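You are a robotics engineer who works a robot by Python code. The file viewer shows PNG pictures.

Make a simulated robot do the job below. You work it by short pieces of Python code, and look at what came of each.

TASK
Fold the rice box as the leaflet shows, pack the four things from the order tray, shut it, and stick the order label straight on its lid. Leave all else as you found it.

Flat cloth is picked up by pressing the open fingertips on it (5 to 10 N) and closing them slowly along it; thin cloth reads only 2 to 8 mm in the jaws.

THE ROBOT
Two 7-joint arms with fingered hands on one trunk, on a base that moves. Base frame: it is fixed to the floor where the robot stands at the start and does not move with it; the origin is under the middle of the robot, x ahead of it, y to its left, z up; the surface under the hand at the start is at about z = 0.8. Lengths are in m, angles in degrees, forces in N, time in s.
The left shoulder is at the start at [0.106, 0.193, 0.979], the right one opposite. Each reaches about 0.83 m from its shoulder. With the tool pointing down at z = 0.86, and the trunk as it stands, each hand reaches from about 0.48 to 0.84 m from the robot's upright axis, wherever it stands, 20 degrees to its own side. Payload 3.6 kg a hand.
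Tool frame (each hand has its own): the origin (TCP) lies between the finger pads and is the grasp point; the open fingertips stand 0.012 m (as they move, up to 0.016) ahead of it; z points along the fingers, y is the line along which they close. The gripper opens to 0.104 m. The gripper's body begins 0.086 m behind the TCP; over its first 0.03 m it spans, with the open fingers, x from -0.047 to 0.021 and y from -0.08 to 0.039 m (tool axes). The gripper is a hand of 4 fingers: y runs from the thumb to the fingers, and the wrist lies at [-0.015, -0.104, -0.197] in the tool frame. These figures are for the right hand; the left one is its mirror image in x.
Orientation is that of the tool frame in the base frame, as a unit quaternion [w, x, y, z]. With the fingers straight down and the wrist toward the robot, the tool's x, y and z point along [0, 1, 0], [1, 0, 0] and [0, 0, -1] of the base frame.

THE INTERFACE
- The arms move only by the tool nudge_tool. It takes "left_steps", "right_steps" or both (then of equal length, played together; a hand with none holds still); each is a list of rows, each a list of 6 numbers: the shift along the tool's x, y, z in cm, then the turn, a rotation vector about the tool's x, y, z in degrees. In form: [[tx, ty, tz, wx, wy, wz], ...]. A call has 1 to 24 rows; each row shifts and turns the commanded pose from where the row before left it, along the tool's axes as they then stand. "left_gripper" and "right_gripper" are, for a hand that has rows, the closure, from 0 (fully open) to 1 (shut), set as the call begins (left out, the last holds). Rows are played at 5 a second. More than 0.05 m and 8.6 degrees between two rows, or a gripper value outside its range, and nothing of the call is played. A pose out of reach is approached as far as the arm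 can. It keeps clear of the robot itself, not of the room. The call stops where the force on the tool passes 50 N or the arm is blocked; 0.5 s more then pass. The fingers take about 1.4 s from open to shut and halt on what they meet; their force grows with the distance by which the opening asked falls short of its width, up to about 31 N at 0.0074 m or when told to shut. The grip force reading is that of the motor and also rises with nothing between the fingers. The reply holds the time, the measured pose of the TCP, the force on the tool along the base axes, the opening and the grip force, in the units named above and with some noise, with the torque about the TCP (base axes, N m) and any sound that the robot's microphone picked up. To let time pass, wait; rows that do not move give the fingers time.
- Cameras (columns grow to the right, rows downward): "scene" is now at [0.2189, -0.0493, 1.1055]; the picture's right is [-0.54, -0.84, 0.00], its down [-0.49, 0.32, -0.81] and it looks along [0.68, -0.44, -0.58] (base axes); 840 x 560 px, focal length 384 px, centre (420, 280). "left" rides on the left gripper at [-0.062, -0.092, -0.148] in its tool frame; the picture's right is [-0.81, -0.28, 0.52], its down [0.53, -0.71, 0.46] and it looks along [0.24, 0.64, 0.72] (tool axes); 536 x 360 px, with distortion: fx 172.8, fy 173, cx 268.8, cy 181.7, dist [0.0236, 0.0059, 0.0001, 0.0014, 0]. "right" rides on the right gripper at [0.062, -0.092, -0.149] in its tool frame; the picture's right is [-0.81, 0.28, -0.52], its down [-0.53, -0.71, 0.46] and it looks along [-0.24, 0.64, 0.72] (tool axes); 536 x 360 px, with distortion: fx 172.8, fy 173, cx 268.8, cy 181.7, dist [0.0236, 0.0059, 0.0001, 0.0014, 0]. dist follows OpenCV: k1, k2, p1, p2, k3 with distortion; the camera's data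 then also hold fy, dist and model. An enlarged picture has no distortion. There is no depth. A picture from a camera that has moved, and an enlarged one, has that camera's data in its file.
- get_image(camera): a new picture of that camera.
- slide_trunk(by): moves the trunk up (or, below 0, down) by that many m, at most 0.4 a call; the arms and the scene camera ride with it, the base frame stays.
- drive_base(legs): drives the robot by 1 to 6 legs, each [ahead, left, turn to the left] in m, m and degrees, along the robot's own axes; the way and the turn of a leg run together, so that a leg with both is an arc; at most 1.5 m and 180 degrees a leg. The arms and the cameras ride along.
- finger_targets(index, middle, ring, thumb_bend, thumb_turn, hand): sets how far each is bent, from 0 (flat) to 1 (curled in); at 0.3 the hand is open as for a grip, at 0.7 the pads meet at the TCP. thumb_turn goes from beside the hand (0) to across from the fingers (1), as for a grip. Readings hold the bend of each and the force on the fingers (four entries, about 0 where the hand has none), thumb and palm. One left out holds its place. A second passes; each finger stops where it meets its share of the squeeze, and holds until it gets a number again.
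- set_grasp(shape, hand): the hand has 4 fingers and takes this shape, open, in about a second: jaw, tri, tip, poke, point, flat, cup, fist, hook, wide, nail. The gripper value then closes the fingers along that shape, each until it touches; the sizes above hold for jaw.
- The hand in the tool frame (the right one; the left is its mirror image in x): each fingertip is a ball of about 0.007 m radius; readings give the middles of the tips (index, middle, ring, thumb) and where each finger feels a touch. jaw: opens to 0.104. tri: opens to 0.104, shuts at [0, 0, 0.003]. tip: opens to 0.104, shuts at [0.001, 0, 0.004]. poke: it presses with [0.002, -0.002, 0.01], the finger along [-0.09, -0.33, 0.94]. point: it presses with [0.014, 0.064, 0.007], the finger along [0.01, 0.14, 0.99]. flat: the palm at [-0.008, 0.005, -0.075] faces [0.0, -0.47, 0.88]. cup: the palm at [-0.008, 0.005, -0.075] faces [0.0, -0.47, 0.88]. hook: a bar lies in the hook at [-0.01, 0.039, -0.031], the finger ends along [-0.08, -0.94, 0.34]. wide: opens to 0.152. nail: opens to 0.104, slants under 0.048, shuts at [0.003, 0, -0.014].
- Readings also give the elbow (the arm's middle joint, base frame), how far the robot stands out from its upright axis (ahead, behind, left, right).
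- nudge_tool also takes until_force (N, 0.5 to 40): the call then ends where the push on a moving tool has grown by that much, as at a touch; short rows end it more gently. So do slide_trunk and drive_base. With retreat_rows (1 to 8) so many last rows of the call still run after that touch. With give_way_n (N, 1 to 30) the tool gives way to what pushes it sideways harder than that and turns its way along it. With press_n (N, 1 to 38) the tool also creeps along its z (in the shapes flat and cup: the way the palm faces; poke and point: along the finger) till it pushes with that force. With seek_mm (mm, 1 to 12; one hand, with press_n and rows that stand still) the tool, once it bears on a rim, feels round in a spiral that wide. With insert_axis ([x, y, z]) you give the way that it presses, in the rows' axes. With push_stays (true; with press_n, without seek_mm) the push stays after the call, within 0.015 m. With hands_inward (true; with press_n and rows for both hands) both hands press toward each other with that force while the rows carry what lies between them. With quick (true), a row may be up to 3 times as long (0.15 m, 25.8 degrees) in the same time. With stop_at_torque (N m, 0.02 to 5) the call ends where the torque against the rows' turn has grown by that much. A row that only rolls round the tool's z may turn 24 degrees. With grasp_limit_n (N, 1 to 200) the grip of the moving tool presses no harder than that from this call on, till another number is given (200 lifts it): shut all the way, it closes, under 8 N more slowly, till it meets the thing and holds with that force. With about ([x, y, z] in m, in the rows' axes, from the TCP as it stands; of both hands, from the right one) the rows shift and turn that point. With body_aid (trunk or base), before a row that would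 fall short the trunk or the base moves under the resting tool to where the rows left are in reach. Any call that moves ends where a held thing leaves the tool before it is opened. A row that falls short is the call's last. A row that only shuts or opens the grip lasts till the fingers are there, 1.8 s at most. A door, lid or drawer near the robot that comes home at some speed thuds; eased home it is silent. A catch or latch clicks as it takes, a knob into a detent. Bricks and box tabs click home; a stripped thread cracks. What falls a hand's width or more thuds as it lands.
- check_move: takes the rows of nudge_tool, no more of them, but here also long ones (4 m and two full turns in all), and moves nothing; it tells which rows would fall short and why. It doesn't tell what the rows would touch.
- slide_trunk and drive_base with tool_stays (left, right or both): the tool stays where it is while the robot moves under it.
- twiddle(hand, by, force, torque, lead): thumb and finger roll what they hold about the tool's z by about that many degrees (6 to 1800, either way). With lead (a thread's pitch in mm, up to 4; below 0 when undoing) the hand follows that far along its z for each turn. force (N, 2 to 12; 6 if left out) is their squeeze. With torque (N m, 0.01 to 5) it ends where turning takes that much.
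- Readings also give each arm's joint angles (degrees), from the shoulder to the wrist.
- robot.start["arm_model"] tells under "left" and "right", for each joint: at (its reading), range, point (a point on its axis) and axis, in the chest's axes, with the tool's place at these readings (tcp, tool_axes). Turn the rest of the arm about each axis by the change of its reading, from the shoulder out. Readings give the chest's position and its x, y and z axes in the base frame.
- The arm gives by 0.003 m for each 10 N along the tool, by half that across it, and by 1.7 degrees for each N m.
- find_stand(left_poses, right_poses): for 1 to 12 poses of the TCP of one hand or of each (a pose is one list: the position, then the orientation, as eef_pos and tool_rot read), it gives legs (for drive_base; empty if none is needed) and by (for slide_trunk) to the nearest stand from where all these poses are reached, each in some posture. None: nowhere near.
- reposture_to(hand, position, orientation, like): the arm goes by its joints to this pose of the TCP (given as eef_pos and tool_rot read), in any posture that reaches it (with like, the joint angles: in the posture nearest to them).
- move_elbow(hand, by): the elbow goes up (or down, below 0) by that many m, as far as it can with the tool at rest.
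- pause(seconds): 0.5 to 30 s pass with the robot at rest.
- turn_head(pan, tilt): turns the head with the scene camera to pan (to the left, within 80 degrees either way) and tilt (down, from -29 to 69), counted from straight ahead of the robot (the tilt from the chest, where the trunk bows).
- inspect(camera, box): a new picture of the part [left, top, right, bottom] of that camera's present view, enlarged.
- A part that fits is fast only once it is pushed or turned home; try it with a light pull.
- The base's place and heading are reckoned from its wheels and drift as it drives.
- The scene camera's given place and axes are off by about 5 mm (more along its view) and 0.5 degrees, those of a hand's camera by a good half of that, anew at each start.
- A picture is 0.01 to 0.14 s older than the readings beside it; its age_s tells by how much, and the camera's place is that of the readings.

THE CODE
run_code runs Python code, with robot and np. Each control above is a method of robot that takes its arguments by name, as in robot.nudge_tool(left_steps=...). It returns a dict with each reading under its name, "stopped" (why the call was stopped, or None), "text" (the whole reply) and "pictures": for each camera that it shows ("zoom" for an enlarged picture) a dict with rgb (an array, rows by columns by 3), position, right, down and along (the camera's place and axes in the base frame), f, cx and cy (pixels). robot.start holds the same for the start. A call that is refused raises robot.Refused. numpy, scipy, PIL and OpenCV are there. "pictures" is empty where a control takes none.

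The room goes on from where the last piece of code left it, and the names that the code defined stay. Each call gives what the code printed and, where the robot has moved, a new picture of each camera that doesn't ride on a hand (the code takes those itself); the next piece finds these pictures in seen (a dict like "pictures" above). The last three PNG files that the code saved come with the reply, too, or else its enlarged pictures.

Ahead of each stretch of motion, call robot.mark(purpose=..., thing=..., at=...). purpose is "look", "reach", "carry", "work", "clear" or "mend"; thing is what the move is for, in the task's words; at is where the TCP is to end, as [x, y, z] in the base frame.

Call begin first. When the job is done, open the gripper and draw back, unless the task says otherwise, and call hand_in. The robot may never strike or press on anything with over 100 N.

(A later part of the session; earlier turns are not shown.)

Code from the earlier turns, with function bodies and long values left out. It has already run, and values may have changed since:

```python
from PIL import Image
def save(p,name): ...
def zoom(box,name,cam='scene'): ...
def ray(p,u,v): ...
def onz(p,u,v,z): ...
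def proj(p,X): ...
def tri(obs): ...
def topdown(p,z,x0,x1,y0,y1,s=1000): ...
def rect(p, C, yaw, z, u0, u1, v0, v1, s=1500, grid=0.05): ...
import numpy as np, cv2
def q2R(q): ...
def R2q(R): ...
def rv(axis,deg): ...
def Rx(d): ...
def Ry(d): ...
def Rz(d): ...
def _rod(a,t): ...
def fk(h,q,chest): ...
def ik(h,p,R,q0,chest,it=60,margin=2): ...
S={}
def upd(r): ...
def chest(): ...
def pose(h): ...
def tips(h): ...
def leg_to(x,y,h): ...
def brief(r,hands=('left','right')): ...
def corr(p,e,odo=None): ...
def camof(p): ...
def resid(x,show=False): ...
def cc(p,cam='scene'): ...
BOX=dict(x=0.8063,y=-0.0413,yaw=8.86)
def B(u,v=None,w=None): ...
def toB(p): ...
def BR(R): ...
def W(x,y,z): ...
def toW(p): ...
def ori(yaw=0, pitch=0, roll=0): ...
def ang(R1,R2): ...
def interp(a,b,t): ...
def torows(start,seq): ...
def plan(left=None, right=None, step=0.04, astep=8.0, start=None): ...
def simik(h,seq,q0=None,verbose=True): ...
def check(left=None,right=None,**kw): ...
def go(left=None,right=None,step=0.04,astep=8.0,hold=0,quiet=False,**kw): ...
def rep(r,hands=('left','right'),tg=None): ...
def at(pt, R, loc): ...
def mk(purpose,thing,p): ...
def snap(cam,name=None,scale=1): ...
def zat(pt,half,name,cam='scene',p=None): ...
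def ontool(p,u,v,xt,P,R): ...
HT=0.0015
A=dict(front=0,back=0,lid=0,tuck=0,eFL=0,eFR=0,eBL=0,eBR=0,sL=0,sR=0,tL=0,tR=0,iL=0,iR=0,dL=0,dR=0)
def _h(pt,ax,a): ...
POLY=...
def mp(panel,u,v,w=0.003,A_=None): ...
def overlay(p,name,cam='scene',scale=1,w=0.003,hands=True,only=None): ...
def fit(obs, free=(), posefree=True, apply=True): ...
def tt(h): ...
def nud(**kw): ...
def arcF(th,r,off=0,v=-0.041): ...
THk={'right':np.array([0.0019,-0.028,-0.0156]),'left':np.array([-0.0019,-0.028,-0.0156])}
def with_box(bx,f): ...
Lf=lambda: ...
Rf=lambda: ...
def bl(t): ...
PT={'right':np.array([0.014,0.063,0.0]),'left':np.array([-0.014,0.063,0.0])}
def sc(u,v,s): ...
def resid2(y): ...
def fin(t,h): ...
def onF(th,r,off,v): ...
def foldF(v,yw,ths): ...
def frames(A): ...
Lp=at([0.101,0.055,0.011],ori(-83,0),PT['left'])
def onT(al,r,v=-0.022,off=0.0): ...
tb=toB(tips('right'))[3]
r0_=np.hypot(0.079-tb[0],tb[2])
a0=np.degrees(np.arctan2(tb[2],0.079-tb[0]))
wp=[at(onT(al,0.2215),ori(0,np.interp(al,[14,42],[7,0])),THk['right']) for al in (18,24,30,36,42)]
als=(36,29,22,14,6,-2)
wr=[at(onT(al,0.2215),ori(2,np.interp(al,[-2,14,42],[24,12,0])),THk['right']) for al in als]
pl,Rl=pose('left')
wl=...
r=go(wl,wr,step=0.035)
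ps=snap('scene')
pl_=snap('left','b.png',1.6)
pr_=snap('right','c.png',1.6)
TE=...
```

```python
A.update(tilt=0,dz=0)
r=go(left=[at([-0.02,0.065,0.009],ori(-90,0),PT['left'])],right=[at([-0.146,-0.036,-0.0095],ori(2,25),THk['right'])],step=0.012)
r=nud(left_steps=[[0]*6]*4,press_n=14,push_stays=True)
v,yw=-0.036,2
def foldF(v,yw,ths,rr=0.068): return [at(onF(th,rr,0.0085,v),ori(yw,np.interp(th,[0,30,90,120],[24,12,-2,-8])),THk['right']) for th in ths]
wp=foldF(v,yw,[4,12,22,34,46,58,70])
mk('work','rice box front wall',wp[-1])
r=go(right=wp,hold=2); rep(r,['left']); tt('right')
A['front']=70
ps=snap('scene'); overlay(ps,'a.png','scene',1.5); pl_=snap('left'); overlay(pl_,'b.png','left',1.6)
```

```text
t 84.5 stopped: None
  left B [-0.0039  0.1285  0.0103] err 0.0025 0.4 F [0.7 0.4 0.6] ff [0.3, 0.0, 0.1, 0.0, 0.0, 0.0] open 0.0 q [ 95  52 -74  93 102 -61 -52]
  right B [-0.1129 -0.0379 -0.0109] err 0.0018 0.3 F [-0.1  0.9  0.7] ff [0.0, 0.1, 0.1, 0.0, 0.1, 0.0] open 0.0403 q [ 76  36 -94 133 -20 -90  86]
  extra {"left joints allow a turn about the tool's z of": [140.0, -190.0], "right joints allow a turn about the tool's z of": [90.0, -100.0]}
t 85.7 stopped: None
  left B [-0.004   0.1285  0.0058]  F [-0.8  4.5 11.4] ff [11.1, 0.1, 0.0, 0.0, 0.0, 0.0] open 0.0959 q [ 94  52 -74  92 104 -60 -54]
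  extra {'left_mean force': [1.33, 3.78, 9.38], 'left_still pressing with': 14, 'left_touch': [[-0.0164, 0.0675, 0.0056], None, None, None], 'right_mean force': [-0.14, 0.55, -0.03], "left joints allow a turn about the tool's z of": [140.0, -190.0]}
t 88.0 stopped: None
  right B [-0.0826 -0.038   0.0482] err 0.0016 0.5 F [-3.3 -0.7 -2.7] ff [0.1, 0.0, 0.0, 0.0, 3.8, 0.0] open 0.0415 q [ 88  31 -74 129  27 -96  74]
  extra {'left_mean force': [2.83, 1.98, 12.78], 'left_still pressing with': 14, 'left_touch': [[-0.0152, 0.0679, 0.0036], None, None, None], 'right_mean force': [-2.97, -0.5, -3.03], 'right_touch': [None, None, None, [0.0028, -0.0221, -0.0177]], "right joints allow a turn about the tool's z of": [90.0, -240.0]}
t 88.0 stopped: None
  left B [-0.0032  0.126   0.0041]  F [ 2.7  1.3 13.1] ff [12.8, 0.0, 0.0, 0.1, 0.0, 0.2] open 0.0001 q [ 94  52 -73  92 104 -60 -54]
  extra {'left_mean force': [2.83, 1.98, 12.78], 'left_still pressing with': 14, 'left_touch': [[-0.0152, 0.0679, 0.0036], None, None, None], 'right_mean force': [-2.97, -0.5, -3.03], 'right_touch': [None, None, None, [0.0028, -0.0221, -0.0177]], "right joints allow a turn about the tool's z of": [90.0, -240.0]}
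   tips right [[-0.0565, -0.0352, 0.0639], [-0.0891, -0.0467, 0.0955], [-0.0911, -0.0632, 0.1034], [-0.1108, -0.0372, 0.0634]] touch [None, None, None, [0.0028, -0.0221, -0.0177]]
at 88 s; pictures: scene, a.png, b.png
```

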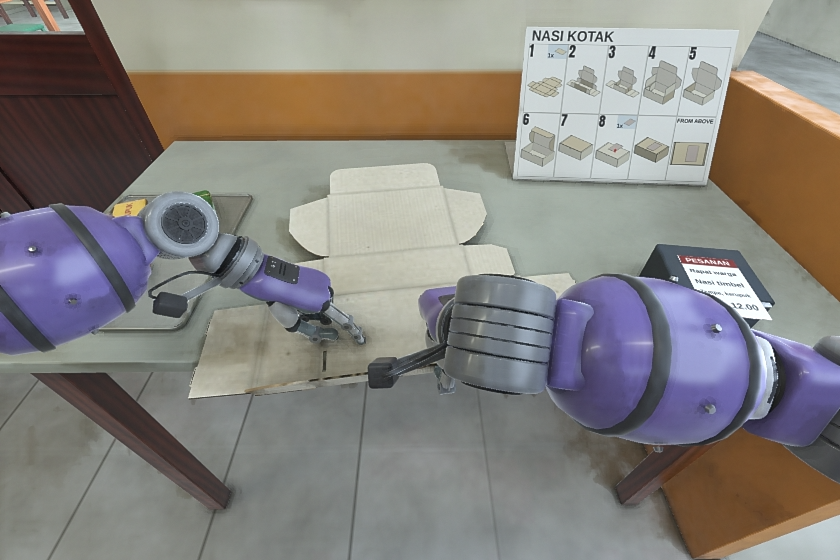

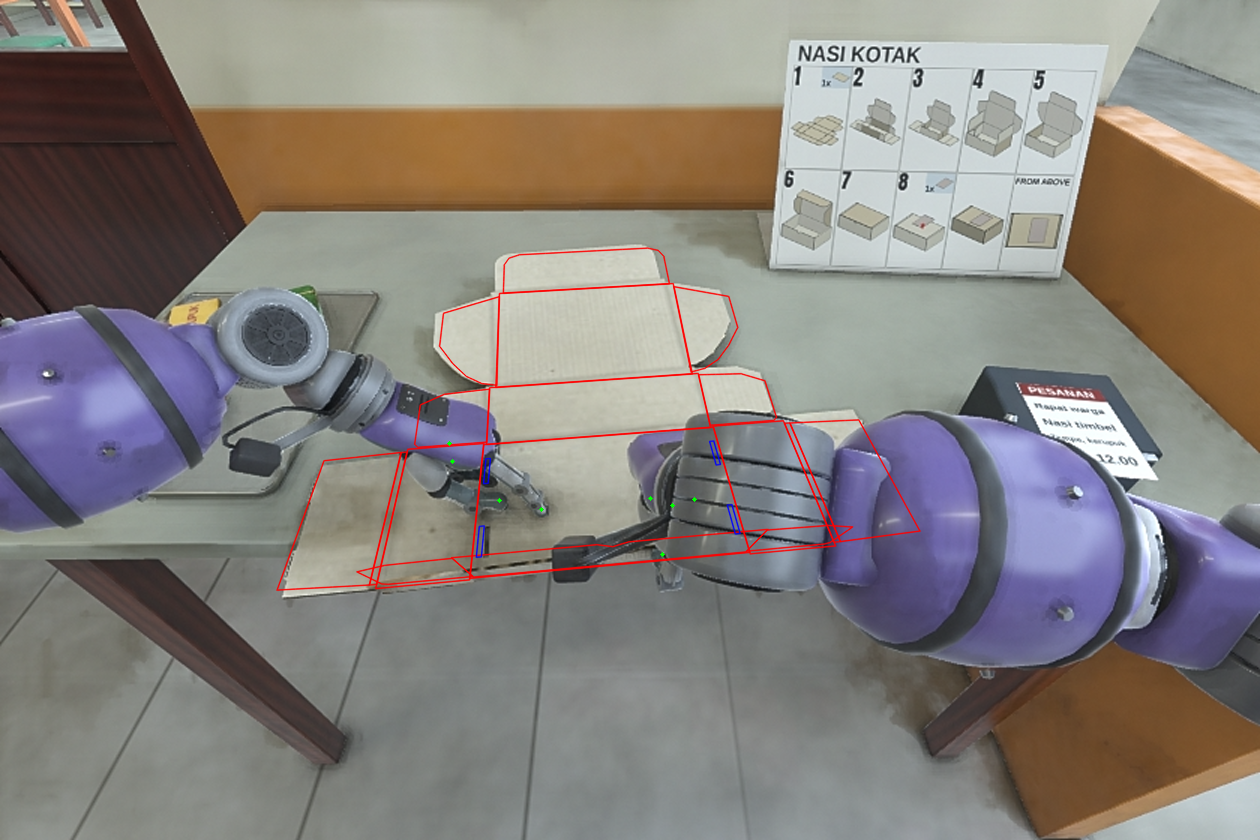

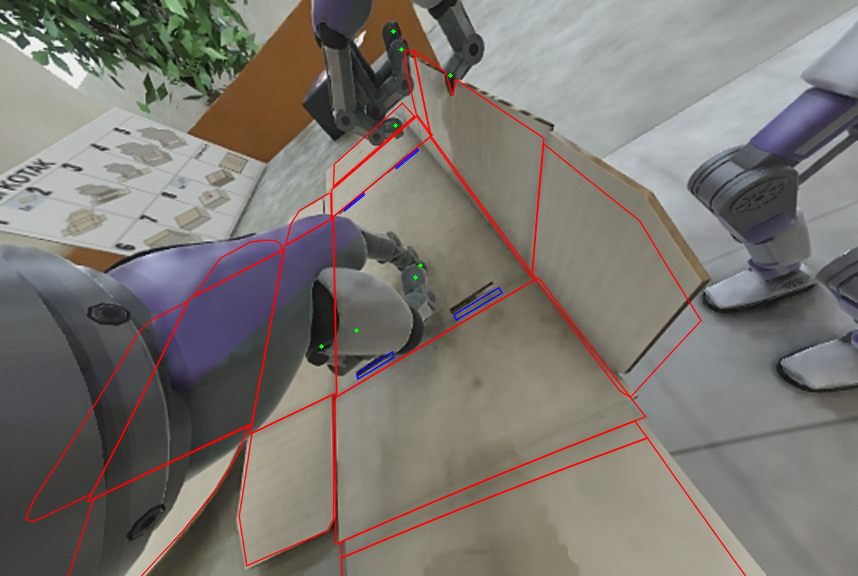

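```python
BOX.update(x=BOX['x']+0.001,y=BOX['y']-0.002,yaw=BOX['yaw']+1.0)
wp=foldF(v,yw,[80,92,104,115,125],0.067)
mk('work','rice box front wall',wp[-1])
r=go(right=wp,hold=2); rep(r,['left']); tt('right')
A['front']=120
ps=snap('scene'); overlay(ps,'a.png','scene',1.5); pl_=snap('left','c.png',1.6); overlay(pl_,'b.png','left',1.6)
```

```text
t 89.5 stopped: None
  right B [-0.0221 -0.0356  0.0433] err 0.0020 0.5 F [-4.1 -0.5  0. ] ff [0.0, 0.0, 0.0, 0.1, 3.9, 0.0] open 0.0414 q [ 93  26 -69 107  42 -90  62]
  extra {'left_mean force': [3.49, -1.2, 14.82], 'left_still pressing with': 14, 'left_touch': [[-0.0153, 0.0674, 0.0042], None, None, None], 'right_mean force': [-3.84, -0.04, 0.39], 'right_touch': [None, None, None, [0.0026, -0.0224, -0.0068]], "right joints allow a turn about the tool's z of": [140.0, -150.0]}
t 89.5 stopped: None
  left B [-0.0036  0.1274  0.0044]  F [ 3.7 -1.2 13.5] ff [14.4, 0.0, 0.0, 0.1, 0.1, 0.0] open 0.0001 q [ 94  52 -73  91 104 -59 -55]
  extra {'left_mean force': [3.49, -1.2, 14.82], 'left_still pressing with': 14, 'left_touch': [[-0.0153, 0.0674, 0.0042], None, None, None], 'right_mean force': [-3.84, -0.04, 0.39], 'right_touch': [None, None, None, [0.0026, -0.0224, -0.0068]], "right joints allow a turn about the tool's z of": [140.0, -150.0]}
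   tips right [[0.0066, -0.0331, 0.0538], [-0.0195, -0.0443, 0.0909], [-0.0203, -0.0608, 0.0991], [-0.049, -0.0309, 0.0629]] touch [None, None, None, [0.0026, -0.0224, -0.0068]]
at 90 s; pictures: scene, a.png, c.png, b.png
```

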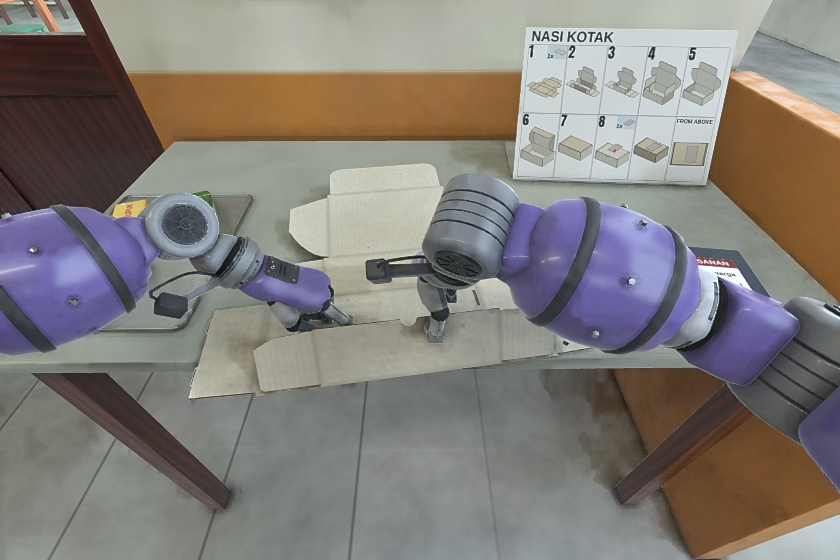

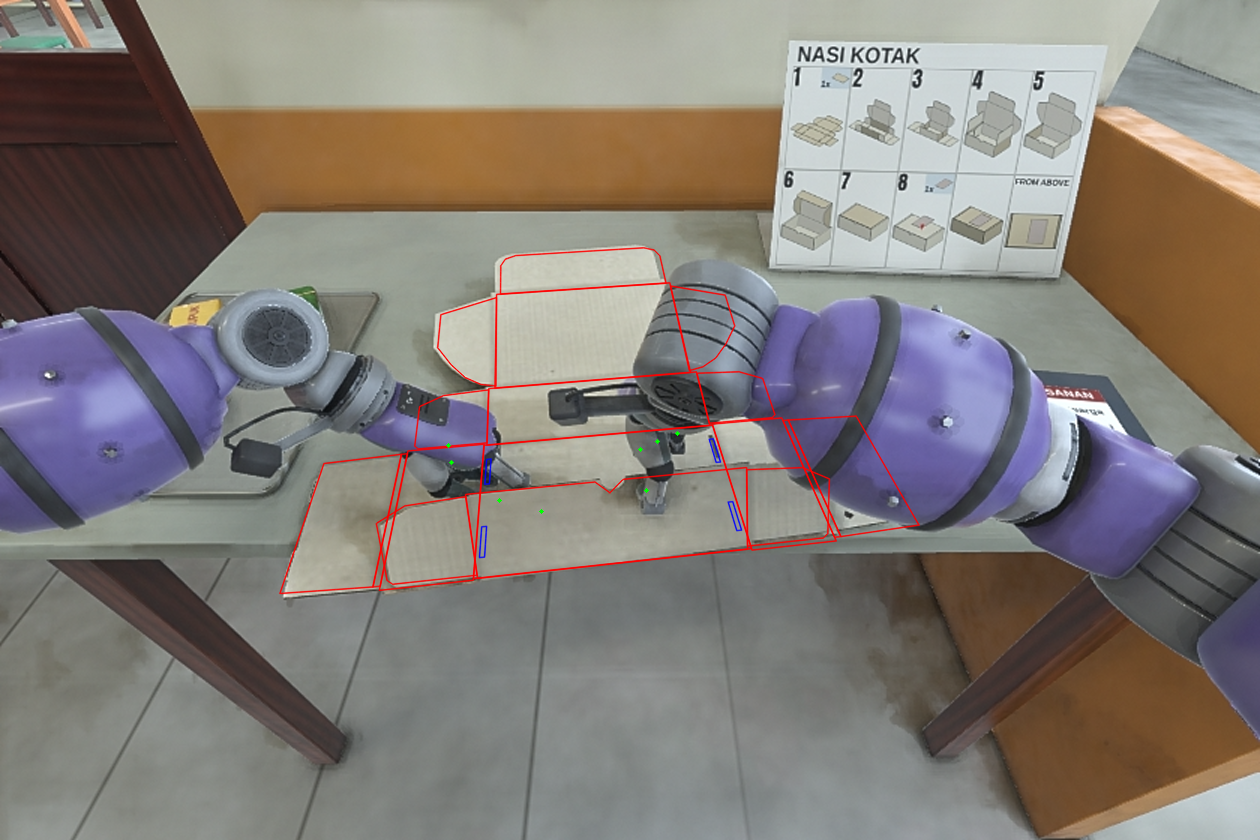

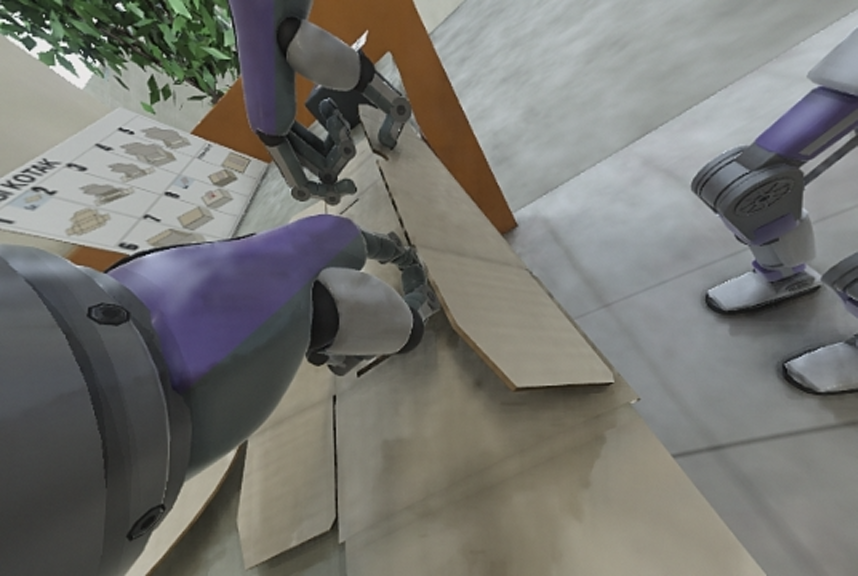

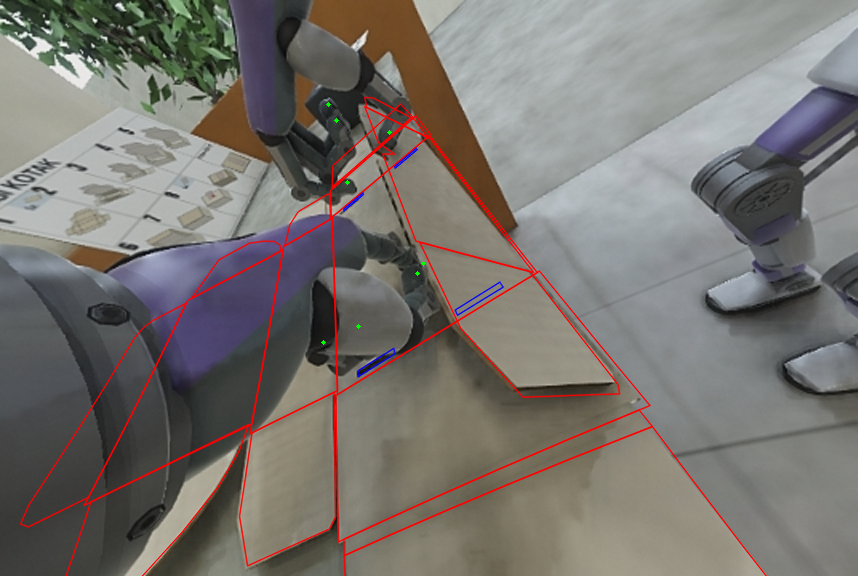

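```python
wp=foldF(v,yw,[110,95,80],0.067)
mk('clear','rice box front wall',wp[-1])
r=go(right=wp,hold=2); rep(r,['left']); tt('right')
A['front']=85
ps=snap('scene'); pl_=snap('left','c.png',1.6); overlay(pl_,'b.png','left',1.6)
```

```text
t 90.8 stopped: None
  right B [-0.0695 -0.0365  0.0497] err 0.0017 0.2 F [-0.7  0.2  1.1] ff [0.1, 0.1, 0.0, 0.0, 0.0, 0.2] open 0.0408 q [ 90  31 -73 124  31 -94  71]
  extra {'left_mean force': [2.74, -2.34, 14.02], 'left_still pressing with': 14, 'left_touch': [[-0.016, 0.0673, 0.0047], None, None, None], 'right_mean force': [-0.13, 0.22, 0.23], "right joints allow a turn about the tool's z of": [90.0, -230.0]}
t 90.8 stopped: None
  left B [-0.0035  0.1269  0.0042]  F [ 3.4 -2.1 13.6] ff [14.3, 0.0, 0.0, 0.1, 0.0, 0.0] open 0.0001 q [ 94  52 -73  91 104 -59 -54]
  extra {'left_mean force': [2.74, -2.34, 14.02], 'left_still pressing with': 14, 'left_touch': [[-0.016, 0.0673, 0.0047], None, None, None], 'right_mean force': [-0.13, 0.22, 0.23], "right joints allow a turn about the tool's z of": [90.0, -230.0]}
   tips right [[-0.0427, -0.0339, 0.0644], [-0.0741, -0.045, 0.0972], [-0.076, -0.0615, 0.1052], [-0.0978, -0.0351, 0.0653]] touch None
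at 91 s; pictures: scene, c.png, b.png
```

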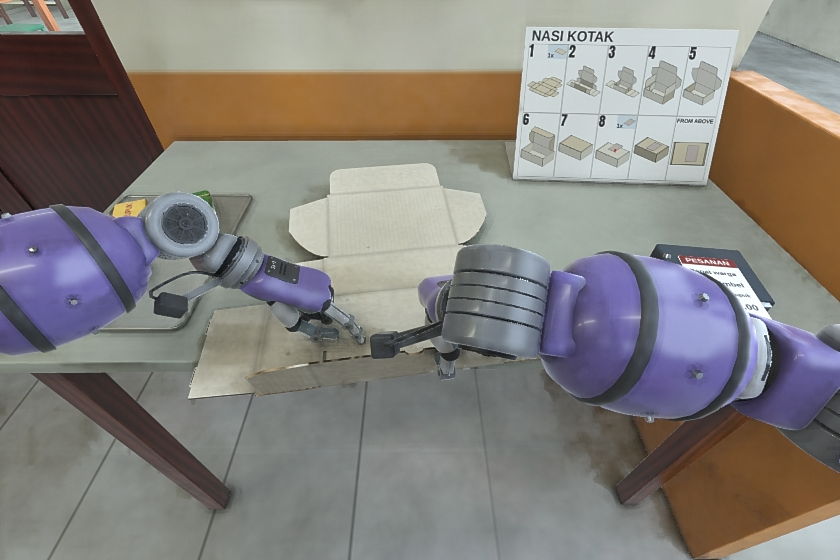

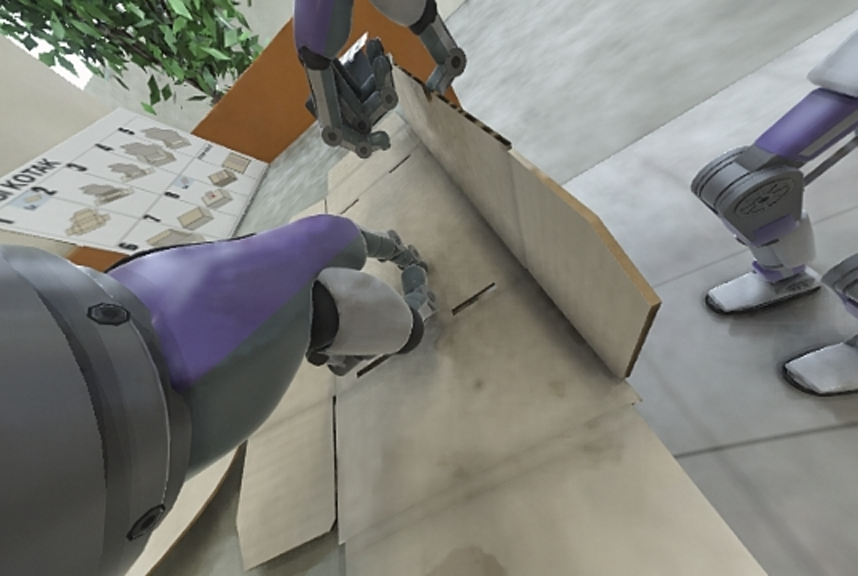

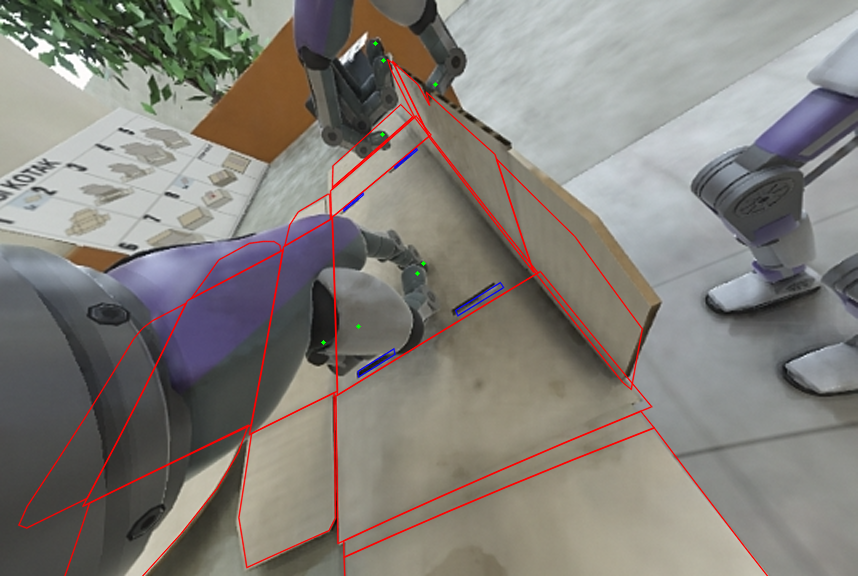

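```python
zA=zoom([165,0,315,105],'a.png','left'); zB=zoom([120,185,390,365],'b.png'); pr_=snap('right','c.png',1.6)
print(S['right_fingertips'],S['left_fingertips'])
```

```text
[[0.0017, 0.0269, -0.0145], [-0.0085, -0.0046, -0.0475], [-0.0249, -0.007, -0.0555], [0.0022, -0.0282, -0.0158]] [[-0.0143, 0.0631, -0.0012], [0.0093, -0.0074, -0.0563], [0.025, -0.0099, -0.0631], [-0.0169, 0.0304, -0.027]]
at 91 s; pictures: a.png, b.png, c.png
```

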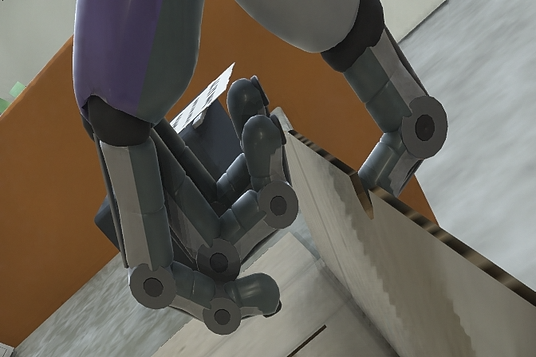

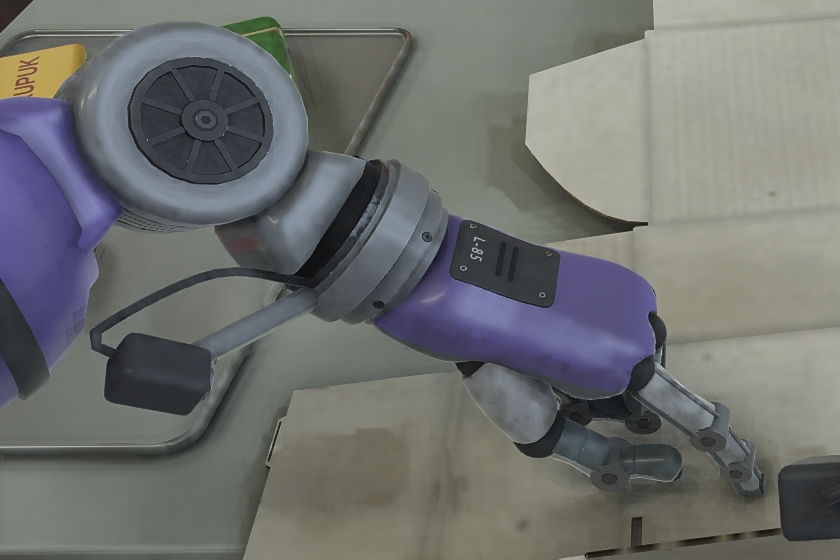

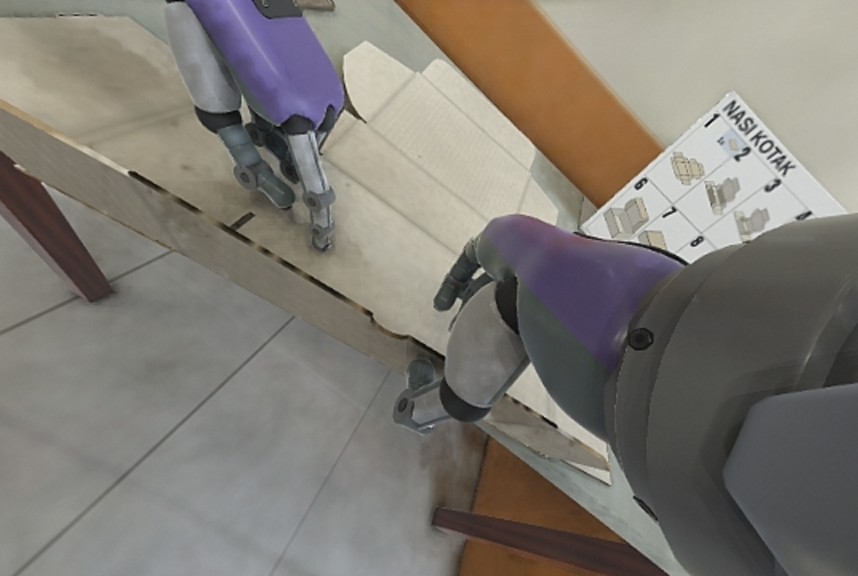

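```python
P,R=pose('right'); z_=cc(zA,'left')
for n,(u,v_,xt) in dict(iMCP=(122,118,.012),iPIP=(153,287,.014),iDIP=(222,316,.011),itip=(256,294,.002),mPIP=(218,262,-.003),mDIP=(278,206,-.001),mtip=(260,137,-.0085),tMCP=(352,30,.006),tIP=(424,128,.011),ttip=(380,176,.002)).items(): print(n,ontool(z_,u,v_,xt,P,R))
P,R=pose('left')
def t2(a,b): X,e=tri([(cc(zB),*a),(cc(pr_,'right'),*sc(*b,1.6))]); return R.T@(X-P),e
for n,(a,b) in dict(iMCP=((640,372),(298,124)),iPIP=((712,432),(318,196)),iDIP=((739,466),(322,230)),itip=((750,484),(323,243)),tMCP=((540,432),(220,117)),tIP=((608,468),(252,171)),ttip=((662,464),(281,197)),rMCP=((655,325),(336,108))).items(): print(n,*t2(a,b))
z_=cc(zB)
for n,(u,v_,xt) in dict(flC=(385,240,.015),flTop=(395,160,.015),wristC=(205,120,-.035),camC=(160,375,-.066),tCMC=(480,375,-.008),palmrear=(420,290,.012)).items(): print(n,ontool(z_,u,v_,xt,P,R))
d=np.linalg.norm(P+R@[.015,-.104,-.197]-z_['position']); print('wrist r',102*d/z_['f'],'flange r',84*np.linalg.norm(P+R@[.015,-.055,-.13]-z_['position'])/z_['f'])
```

```text
iMCP [ 0.012   0.031  -0.0759]
iPIP [ 0.014   0.0571 -0.0394]
iDIP [ 0.011   0.0455 -0.0172]
itip [ 0.002   0.0314 -0.0124]
mPIP [-0.003   0.0357 -0.0276]
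mDIP [-0.001   0.0069 -0.0284]
mtip [-0.0085 -0.0009 -0.0455]
tMCP [ 0.006  -0.0396 -0.0517]
tIP [ 0.011  -0.0461 -0.0194]
ttip [ 0.002  -0.0282 -0.0146]
iMCP [-0.017   0.0327 -0.0852] [0.0001, 0.0001]
iPIP [-0.0309  0.0578 -0.0606] [0.0006, 0.0006]
iDIP [-0.0245  0.0638 -0.0282] [0.0006, 0.0006]
itip [-0.0217  0.0662 -0.012 ] [0.0011, 0.0011]
tMCP [-0.0139 -0.0156 -0.0528] [0.0004, 0.0004]
tIP [-0.022   0.0095 -0.0355] [0.0015, 0.0015]
ttip [-0.0225  0.0314 -0.0324] [0.0, 0.0]
rMCP [-0.001   0.0416 -0.0963] [0.0018, 0.0018]
flC [ 0.015  -0.0543 -0.1402]
flTop [ 0.015  -0.0378 -0.1769]
wristC [-0.035  -0.0632 -0.2344]
camC [-0.066  -0.1008 -0.1614]
tCMC [-0.008  -0.0319 -0.0843]
palmrear [ 0.012  -0.0488 -0.1155]
wrist r 0.04199444450660177 flange r 0.03577253310277749
at 91 s; pictures: none, as the robot has not moved
```

```python
lib4=r'''
from scipy.optimize import brentq
def _chain(base,tip,L,cpl,sign):
    base=np.array(base,float); tip=np.array(tip,float); d=tip-base; D=np.linalg.norm(d)
    def pts(a):
        an=np.array([0,a,a+cpl*a]); return np.cumsum(np.c_[np.cos(an),np.sin(an)]*np.array(L)[:,None],0)
    a=0 if D>=sum(L)-1e-5 else brentq(lambda a:np.linalg.norm(pts(a)[-1])-D,0,2.3) if np.linalg.norm(pts(2.3)[-1])<D else 2.3
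    P=pts(a); t=np.arctan2(P[-1,1],P[-1,0]); P=P@np.array([[np.cos(t),-np.sin(t)],[np.sin(t),np.cos(t)]])*D/np.linalg.norm(P[-1])
    e1=d/D; e2=sign*np.cross([1,0,0],e1); e2/=np.linalg.norm(e2)
    return [base]+[base+p[0]*e1+p[1]*e2 for p in P]
def handsph(h,ft=None):
    ft=np.array(S[h+'_fingertips'] if ft is None else ft,float); m=np.array([1 if h=='right' else -1,1,1]); ft=ft*m; out=[]
    def cap(n,a,b,ra,rb=None,k=None):
        a=np.array(a,float);b=np.array(b,float); rb=ra if rb is None else rb; k=k or max(2,int(np.linalg.norm(b-a)/(0.6*ra))+2)
        for t in np.linspace(0,1,k): out.append((n,(a+(b-a)*t)*m,ra+(rb-ra)*t))
    for n,b,t in zip(('index','middle','ring'),((.007,.027,-.072),(-.011,.03,-.072),(-.029,.026,-.073)),ft):
        c=_chain(b,t,(.045,.026,.018),.75,1); cap(n,c[0],c[1],.0095,.009); cap(n,c[1],c[2],.0085,.008); cap(n+'tip',c[2],c[3],.0075,.007)
    c=_chain((-.002,-.036,-.092),ft[3],(.044,.034,.021),1.5,-1); cap('thenar',c[0],c[1],.016,.012); cap('thumb',c[1],c[2],.009); cap('thumbtip',c[2],c[3],.008,.007)
    for x in (.006,-.012,-.03): cap('palm',(x,.018,-.08),(x*.6-.005,-.04,-.117),.016,.02)
    cap('flange',(-.015,-.055,-.137),(-.015,-.075,-.165),.035)
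    cap('wrist',(-.04,-.104,-.2),(.01,-.104,-.2),.043)
    cap('camera',(.066,-.101,-.16),(.066,-.101,-.161),.023); cap('camera',(.066,-.1,-.16),(.01,-.065,-.14),.008)
    return out
def handW(h,ps=None,ft=None,elbow=None):
    p,R=ps or pose(h); s=handsph(h,ft); N=[a[0] for a in s]; X=p+np.array([a[1] for a in s])@R.T; r=[a[2] for a in s]
    if elbow is not None:
        w=p+R@np.array([-.015 if h=='right' else .015,-.104,-.197])
        for t in np.linspace(.3,1,6): N.append('forearm'); X=np.vstack([X,w+(np.array(elbow)-w)*t]); r.append(.06)
    return N,X,np.array(r)
def polydist(P2,Q):
    P2=np.array(P2); a=P2; b=np.roll(P2,-1,0); q=Q[:,None,:2]; ab=b-a
    t=np.clip(((q-a)*ab).sum(-1)/(ab*ab).sum(-1),0,1); de=np.linalg.norm(q-(a+t[...,None]*ab),axis=-1).min(1)
    cr=((a[:,1]>q[...,1])!=(b[:,1]>q[...,1]))&(q[...,0]<ab[:,0]*(q[...,1]-a[:,1])/np.where(ab[:,1]==0,1e-12,ab[:,1])+a[:,0])
    ins=cr.sum(1)%2==1; dz=np.abs(Q[:,2]-HT)
    return np.where(ins,dz,np.hypot(de,dz))-HT
def clear(h,ps=None,ft=None,A_=None,thr=0.008,elbow=None,table=True):
    N,X,r=handW(h,ps,ft,elbow); Xb=toB(X); T=frames(A_ or A); res={}
    for k,P in POLY.items():
        d=polydist(P,(Xb-T[k][:3,3])@T[k][:3,:3])-r
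        for n,dd in zip(N,d):
            if dd<thr: res[(n,k)]=min(res.get((n,k),1),dd)
    if table:
        e=TE['b']-TE['a']; nn=np.array([-e[1],e[0],0])/np.linalg.norm(e); s=(X-TE['a'])@nn
        d=np.where(s>0,Xb[:,2],np.hypot(s,np.maximum(Xb[:,2],0)))-r
        for n,dd in zip(N,d):
            if dd<thr: res[(n,'table')]=min(res.get((n,'table'),1),dd)
    return ' '.join('%s-%s:%.0f'%(a,b,d*1000) for (a,b),d in sorted(res.items(),key=lambda t:t[1]))
def handhand(pl,pr,fl=None,fr=None,el=None,er=None):
    N1,X1,r1=handW('left',pl,fl,el); N2,X2,r2=handW('right',pr,fr,er)
    D=np.linalg.norm(X1[:,None]-X2[None],axis=-1)-r1[:,None]-r2[None]; i,j=np.unravel_index(D.argmin(),D.shape); return '%s/%s:%.0f'%(N1[i],N2[j],D.min()*1000)
def views(items,name,A_=None,s=900):
    # items: list of (h,pose,ft); three orthographic views in the box frame
    T=frames(A_ or A); ims=[]
    for (i,si,o1),(j,sj,o2) in (((1,-1,.38),(0,-1,.3)),((1,-1,.38),(2,-1,.38)),((0,1,.27),(2,-1,.38))):
        im=np.full((int(.52*s),int((.76 if i==1 else .6)*s),3),255,np.uint8); f=lambda X:(int((o1+si*X[i])*s),int((o2+sj*X[j])*s))
        for h,ps,ft in items:
            N,X,r=handW(h,ps,ft)
            for x_,r_ in zip(toB(X),r): cv2.circle(im,f(x_),int(r_*s),(120,150,255) if h=='left' else (120,200,120),1)
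        for k,P in POLY.items(): cv2.polylines(im,[np.array([f(T[k][:3,:3]@np.array([a,b,HT])+T[k][:3,3]) for a,b in P])],True,(200,0,0),1)
        ims.append(im)
    Image.fromarray(np.hstack(ims)).save(name)
def ovhand(p,name,cam='scene',scale=1):
    im=cv2.resize(np.ascontiguousarray(p['rgb']).astype(np.uint8),None,fx=scale,fy=scale,interpolation=cv2.INTER_CUBIC); q=cc(p,cam)
    for h in('left','right'):
        if h==cam: continue
        N,X,r=handW(h)
        for x_,r_ in zip(X,r):
            a=proj(q,x_)
            if np.abs(a).max()<2000: cv2.circle(im,tuple(int(t) for t in (a+.5)*scale),int(r_*p['f']*scale/((x_-q['position'])@q['along'])),(0,255,0),1)
    Image.fromarray(im).save(name)
'''
open('lib4.py','w').write(lib4); exec(lib4)
ps=snap('scene'); pl_=snap('left')
A['front']=82
fit([(ps,'scene',('iL',-.073,.2837),(188.5,397.5)),(ps,'scene',('iL',.073,.2837),(214,310)),(ps,'scene',('dR',.2804,-.1811),(480.5,193.5)),(ps,'scene',('dL',.2804,.1811),(290,209)),(ps,'scene',('dL',.2252,.1811),(289,232)),(ps,'scene',('front',-.1566,.12),(310,365)),(ps,'scene',('eFL',-.139,.1946),(246,377)),
(pl_,'left',('base',-.042,.1166),sc(474,298,1.6)),(pl_,'left',('sL',-.0805,.2015),sc(641,401,1.6)),(pl_,'left',('eFL',-.139,.1946),sc(653,305,1.6)),(pl_,'left',('front',-.1566,.12),sc(506,149,1.6))],free=('front','back'))
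ovhand(zB,'a.png'); ovhand(zA,'b.png','left',1.5); print(clear('left'),'|',clear('right')); views([('left',None,None),('right',None,None)],'c.png'); print(toB(TE['a']),toB(TE['b']))
```

```text
fit [  0.6232   0.0489 -16.3405] {'front': np.float64(77.5), 'back': np.float64(9.0)} res mm [2.  2.1 2.6 0.9 1.7 5.6 3.3 0.6 2.6 2.5 4.5]
indextip-base:-2 indextip-table:1 | thumbtip-front:2 ring-front:7 ringtip-front:7
[-0.012   0.3256  0.    ] [-0.1003 -0.3137  0.    ]
at 91 s; pictures: a.png, b.png, c.png
```

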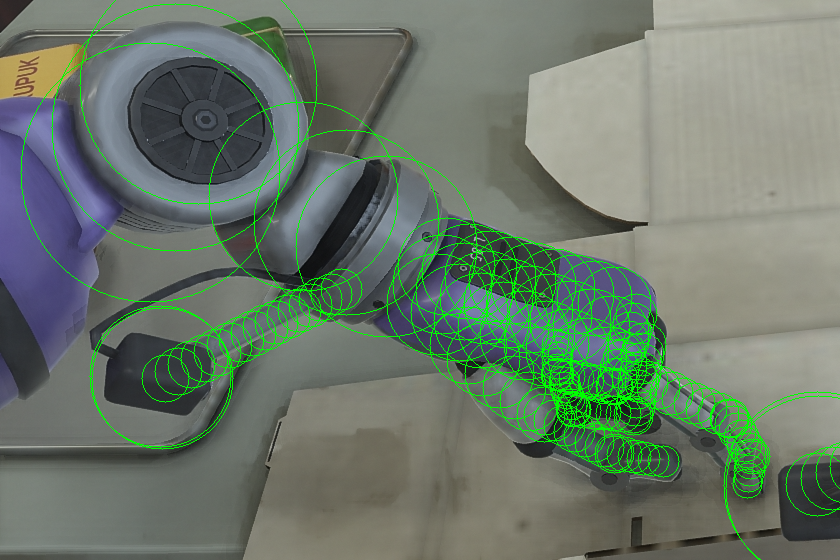

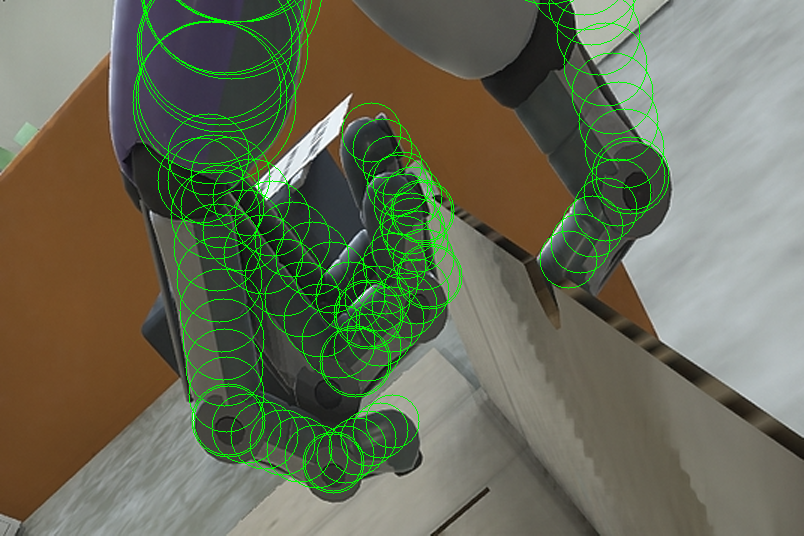

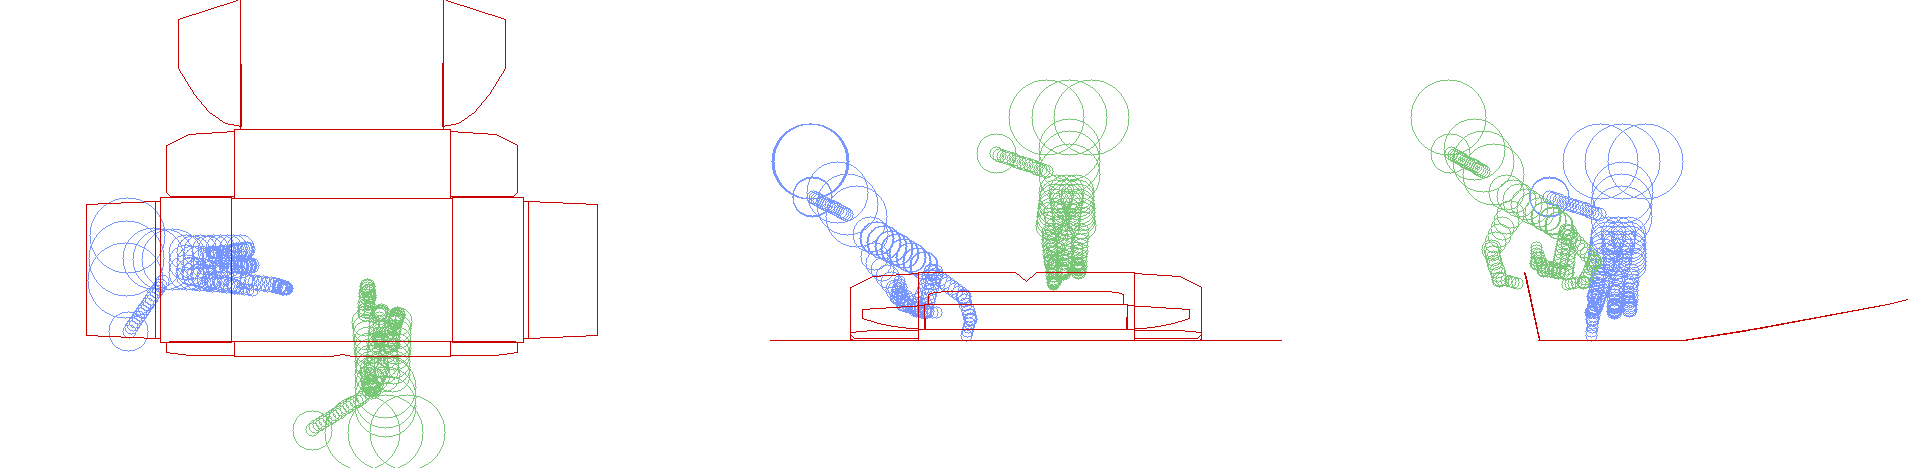

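```python
lib4=lib4.replace("_chain((-.002,-.036,-.092),ft[3],(.044,.034,.021),1.5,-1)","_chain((-.002,-.024,-.091),ft[3],(.043,.034,.022),1.6,-1)"); exec(lib4)
def foldF(v,yw,ths,rr=0.068): return [at(onF(th,rr,0.0085,v),ori(yw,np.interp(th,[0,30,90,120,140],[24,12,-2,-8,-12])),THk['right']) for th in ths]
Lh=at([0.018,0.07,0.009],ori(-90,0),PT['left']); wp=foldF(-0.032,0,[95,110,122,132,140],0.064)
print(clear('left',Lh,A_=dict(A,front=137)),'|',clear('right',wp[-1],A_=dict(A,front=137)),'|',handhand(Lh,wp[-1]))
pl,Rl=pose('left')
mk('work','rice box front wall',wp[-1])
r=go(left=[(pl+[0,0,0.014],Rl),(Lh[0]+[0,0,0.01],Lh[1]),Lh],step=0.02)
r=nud(left_steps=[[0]*6]*4,press_n=12,push_stays=True)
r=go(right=wp,hold=2); tt('right')
pl_=snap('left','a.png',1.6)
r=robot.pause(seconds=3); rep(r)
```

```text
indextip-base:0 indextip-table:3 | thumbtip-front:-3 ring-front:7 ringtip-front:7 middle-front:8 | index/indextip:83
t 92.1 stopped: None
  left B [0.0313 0.1348 0.0113] err 0.0030 1.1 F [-4.1  6.9 19.4] ff [19.4, 0.0, 0.0, 0.1, 0.1, 0.1] open 0.0959 q [ 96  47 -72  82 104 -64 -57]
  extra {'left_touch': [[-0.0144, 0.0588, 0.0101], None, None, None], "left joints allow a turn about the tool's z of": [120.0, -210.0]}
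t 93.4 stopped: None
  left B [0.0323 0.1349 0.0084]  F [-0.4  3.8 11. ] ff [10.5, 0.1, 0.0, 0.0, 0.1, 0.0] open 0.0959 q [ 96  47 -72  82 103 -64 -56]
  extra {'left_mean force': [-0.24, 3.7, 10.63], 'left_still pressing with': 12, 'left_touch': [[-0.0151, 0.0678, 0.0045], None, None, None], 'right_mean force': [-0.05, 0.04, -0.37], "left joints allow a turn about the tool's z of": [120.0, -210.0]}
t 95.3 stopped: None
  right B [-0.0123 -0.036   0.031 ] err 0.0037 0.2 F [-5.8 -0.5  3.7] ff [0.0, 0.0, 0.0, 0.0, 6.6, 0.0] open 0.0405 q [ 94  23 -70  99  45 -88  58]
  extra {'left_mean force': [2.53, -0.52, 11.4], 'left_still pressing with': 12, 'left_touch': [[-0.0166, 0.0676, 0.0042], None, None, None], 'right_mean force': [-5.37, 1.02, 4.51], 'right_touch': [None, None, None, [-0.0025, -0.0227, -0.0069]], "right joints allow a turn about the tool's z of": [110.0, -120.0]}
   tips right [[0.017, -0.0343, 0.0396], [-0.007, -0.0446, 0.0784], [-0.0077, -0.061, 0.0867], [-0.0373, -0.0348, 0.0518]] touch [None, None, None, [-0.0025, -0.0227, -0.0069]]
t 98.3 stopped: None
  left B [0.0336 0.1336 0.0086]  F [ 5.  -1.1 12.2] ff [11.7, 0.0, 0.0, 0.0, 0.0, 0.0] open 0.0959 q [ 96  47 -72  82 103 -63 -56]
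  right B [-0.0106 -0.0373  0.0309]  F [-2.3 -2.   3.2] ff [0.0, 0.0, 0.1, 0.0, 4.3, 0.0] open 0.0403 q [ 94  23 -70  99  45 -88  58]
  extra {'left_mean force': [3.44, -1.42, 12.51], 'left_still pressing with': 12, 'left_touch': [[-0.0164, 0.0677, 0.0055], None, None, None], 'right_mean force': [-4.66, -0.51, 3.71], 'right_touch': [None, None, None, [-0.0004, -0.0221, -0.0076]]}
at 98 s; pictures: scene, a.png
```

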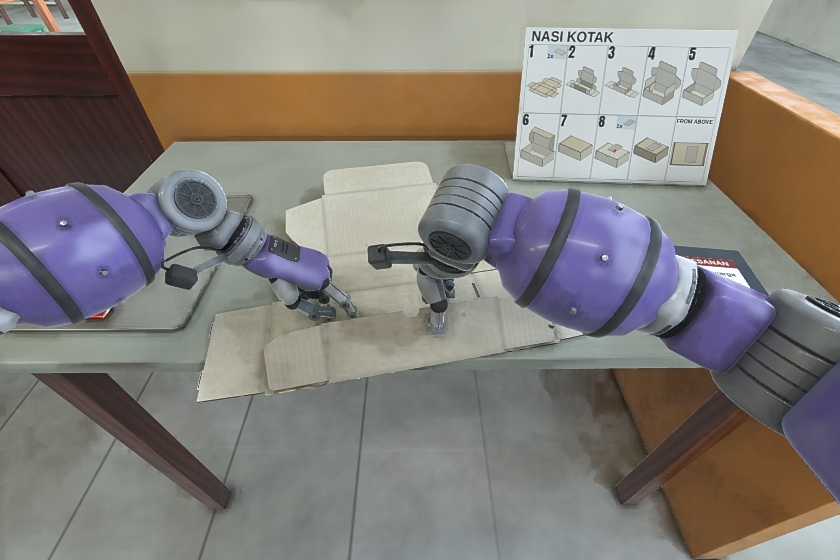

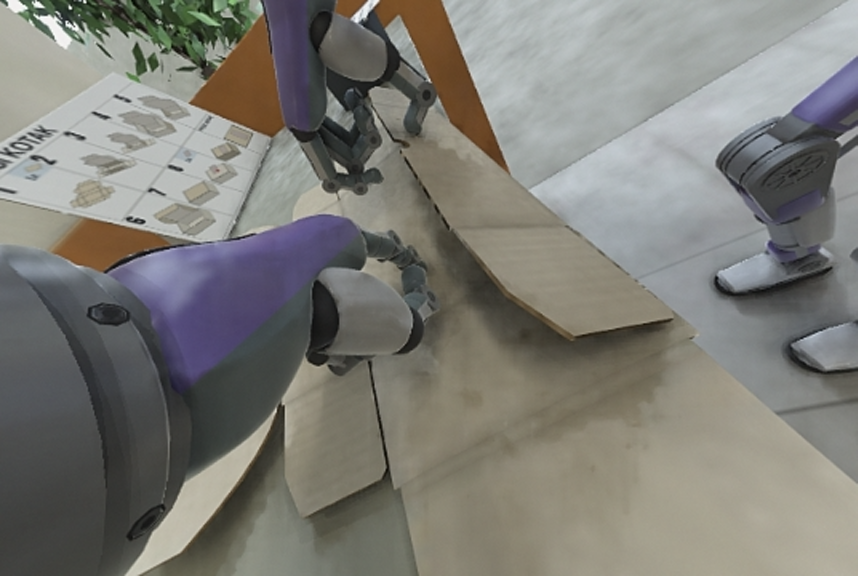

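```python
ps=seen['scene']; A['front']=132
fit([(ps,'scene',('iL',-.073,.2837),(196.5,401.5)),(ps,'scene',('iL',.073,.2837),(215.5,314)),(ps,'scene',('dL',.2804,.1811),(285,211)),(ps,'scene',('front',-.1566,.12,0),(323,325)),(ps,'scene',('eFL',-.139,.1946,0),(264,349)),(ps,'scene',('eFL',-.086,.1946,0),(269,389)),(ps,'scene',('sL',-.0805,.2015),(265,393.5))],free=('front',))
wp=foldF(-0.032,0,[120,100,78],0.066)
mk('clear','rice box front wall',wp[-1])
r=go(right=wp,hold=1); tt('right')
pl_=snap('left','a.png',1.6); zq=zoom([180,270,480,420],'b.png')
```

```text
fit [  0.6285   0.0398 -12.8351] {'front': np.float64(131.0)} res mm [1.4 1.3 0.4 2.9 2.2 1.5 1.9]
t 99.5 stopped: None
  right B [-0.0716 -0.0326  0.0468] err 0.0029 0.4 F [ 0.1 -1.2  3.2] ff [0.1, 0.0, 3.1, 0.0, 0.0, 0.1] open 0.039 q [ 90  33 -72 122  32 -89  66]
  extra {'left_still pressing with': 12, 'left_touch': [[-0.0165, 0.066, 0.0046], None, None, None], 'right_touch': [None, None, [-0.0254, -0.007, -0.0335], None], "right joints allow a turn about the tool's z of": [100.0, -230.0]}
   tips right [[-0.045, -0.0309, 0.0618], [-0.0771, -0.0408, 0.0943], [-0.0799, -0.0573, 0.1029], [-0.0987, -0.0311, 0.0615]] touch [None, None, [-0.0254, -0.007, -0.0335], None]
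at 100 s; pictures: scene, a.png, b.png
```

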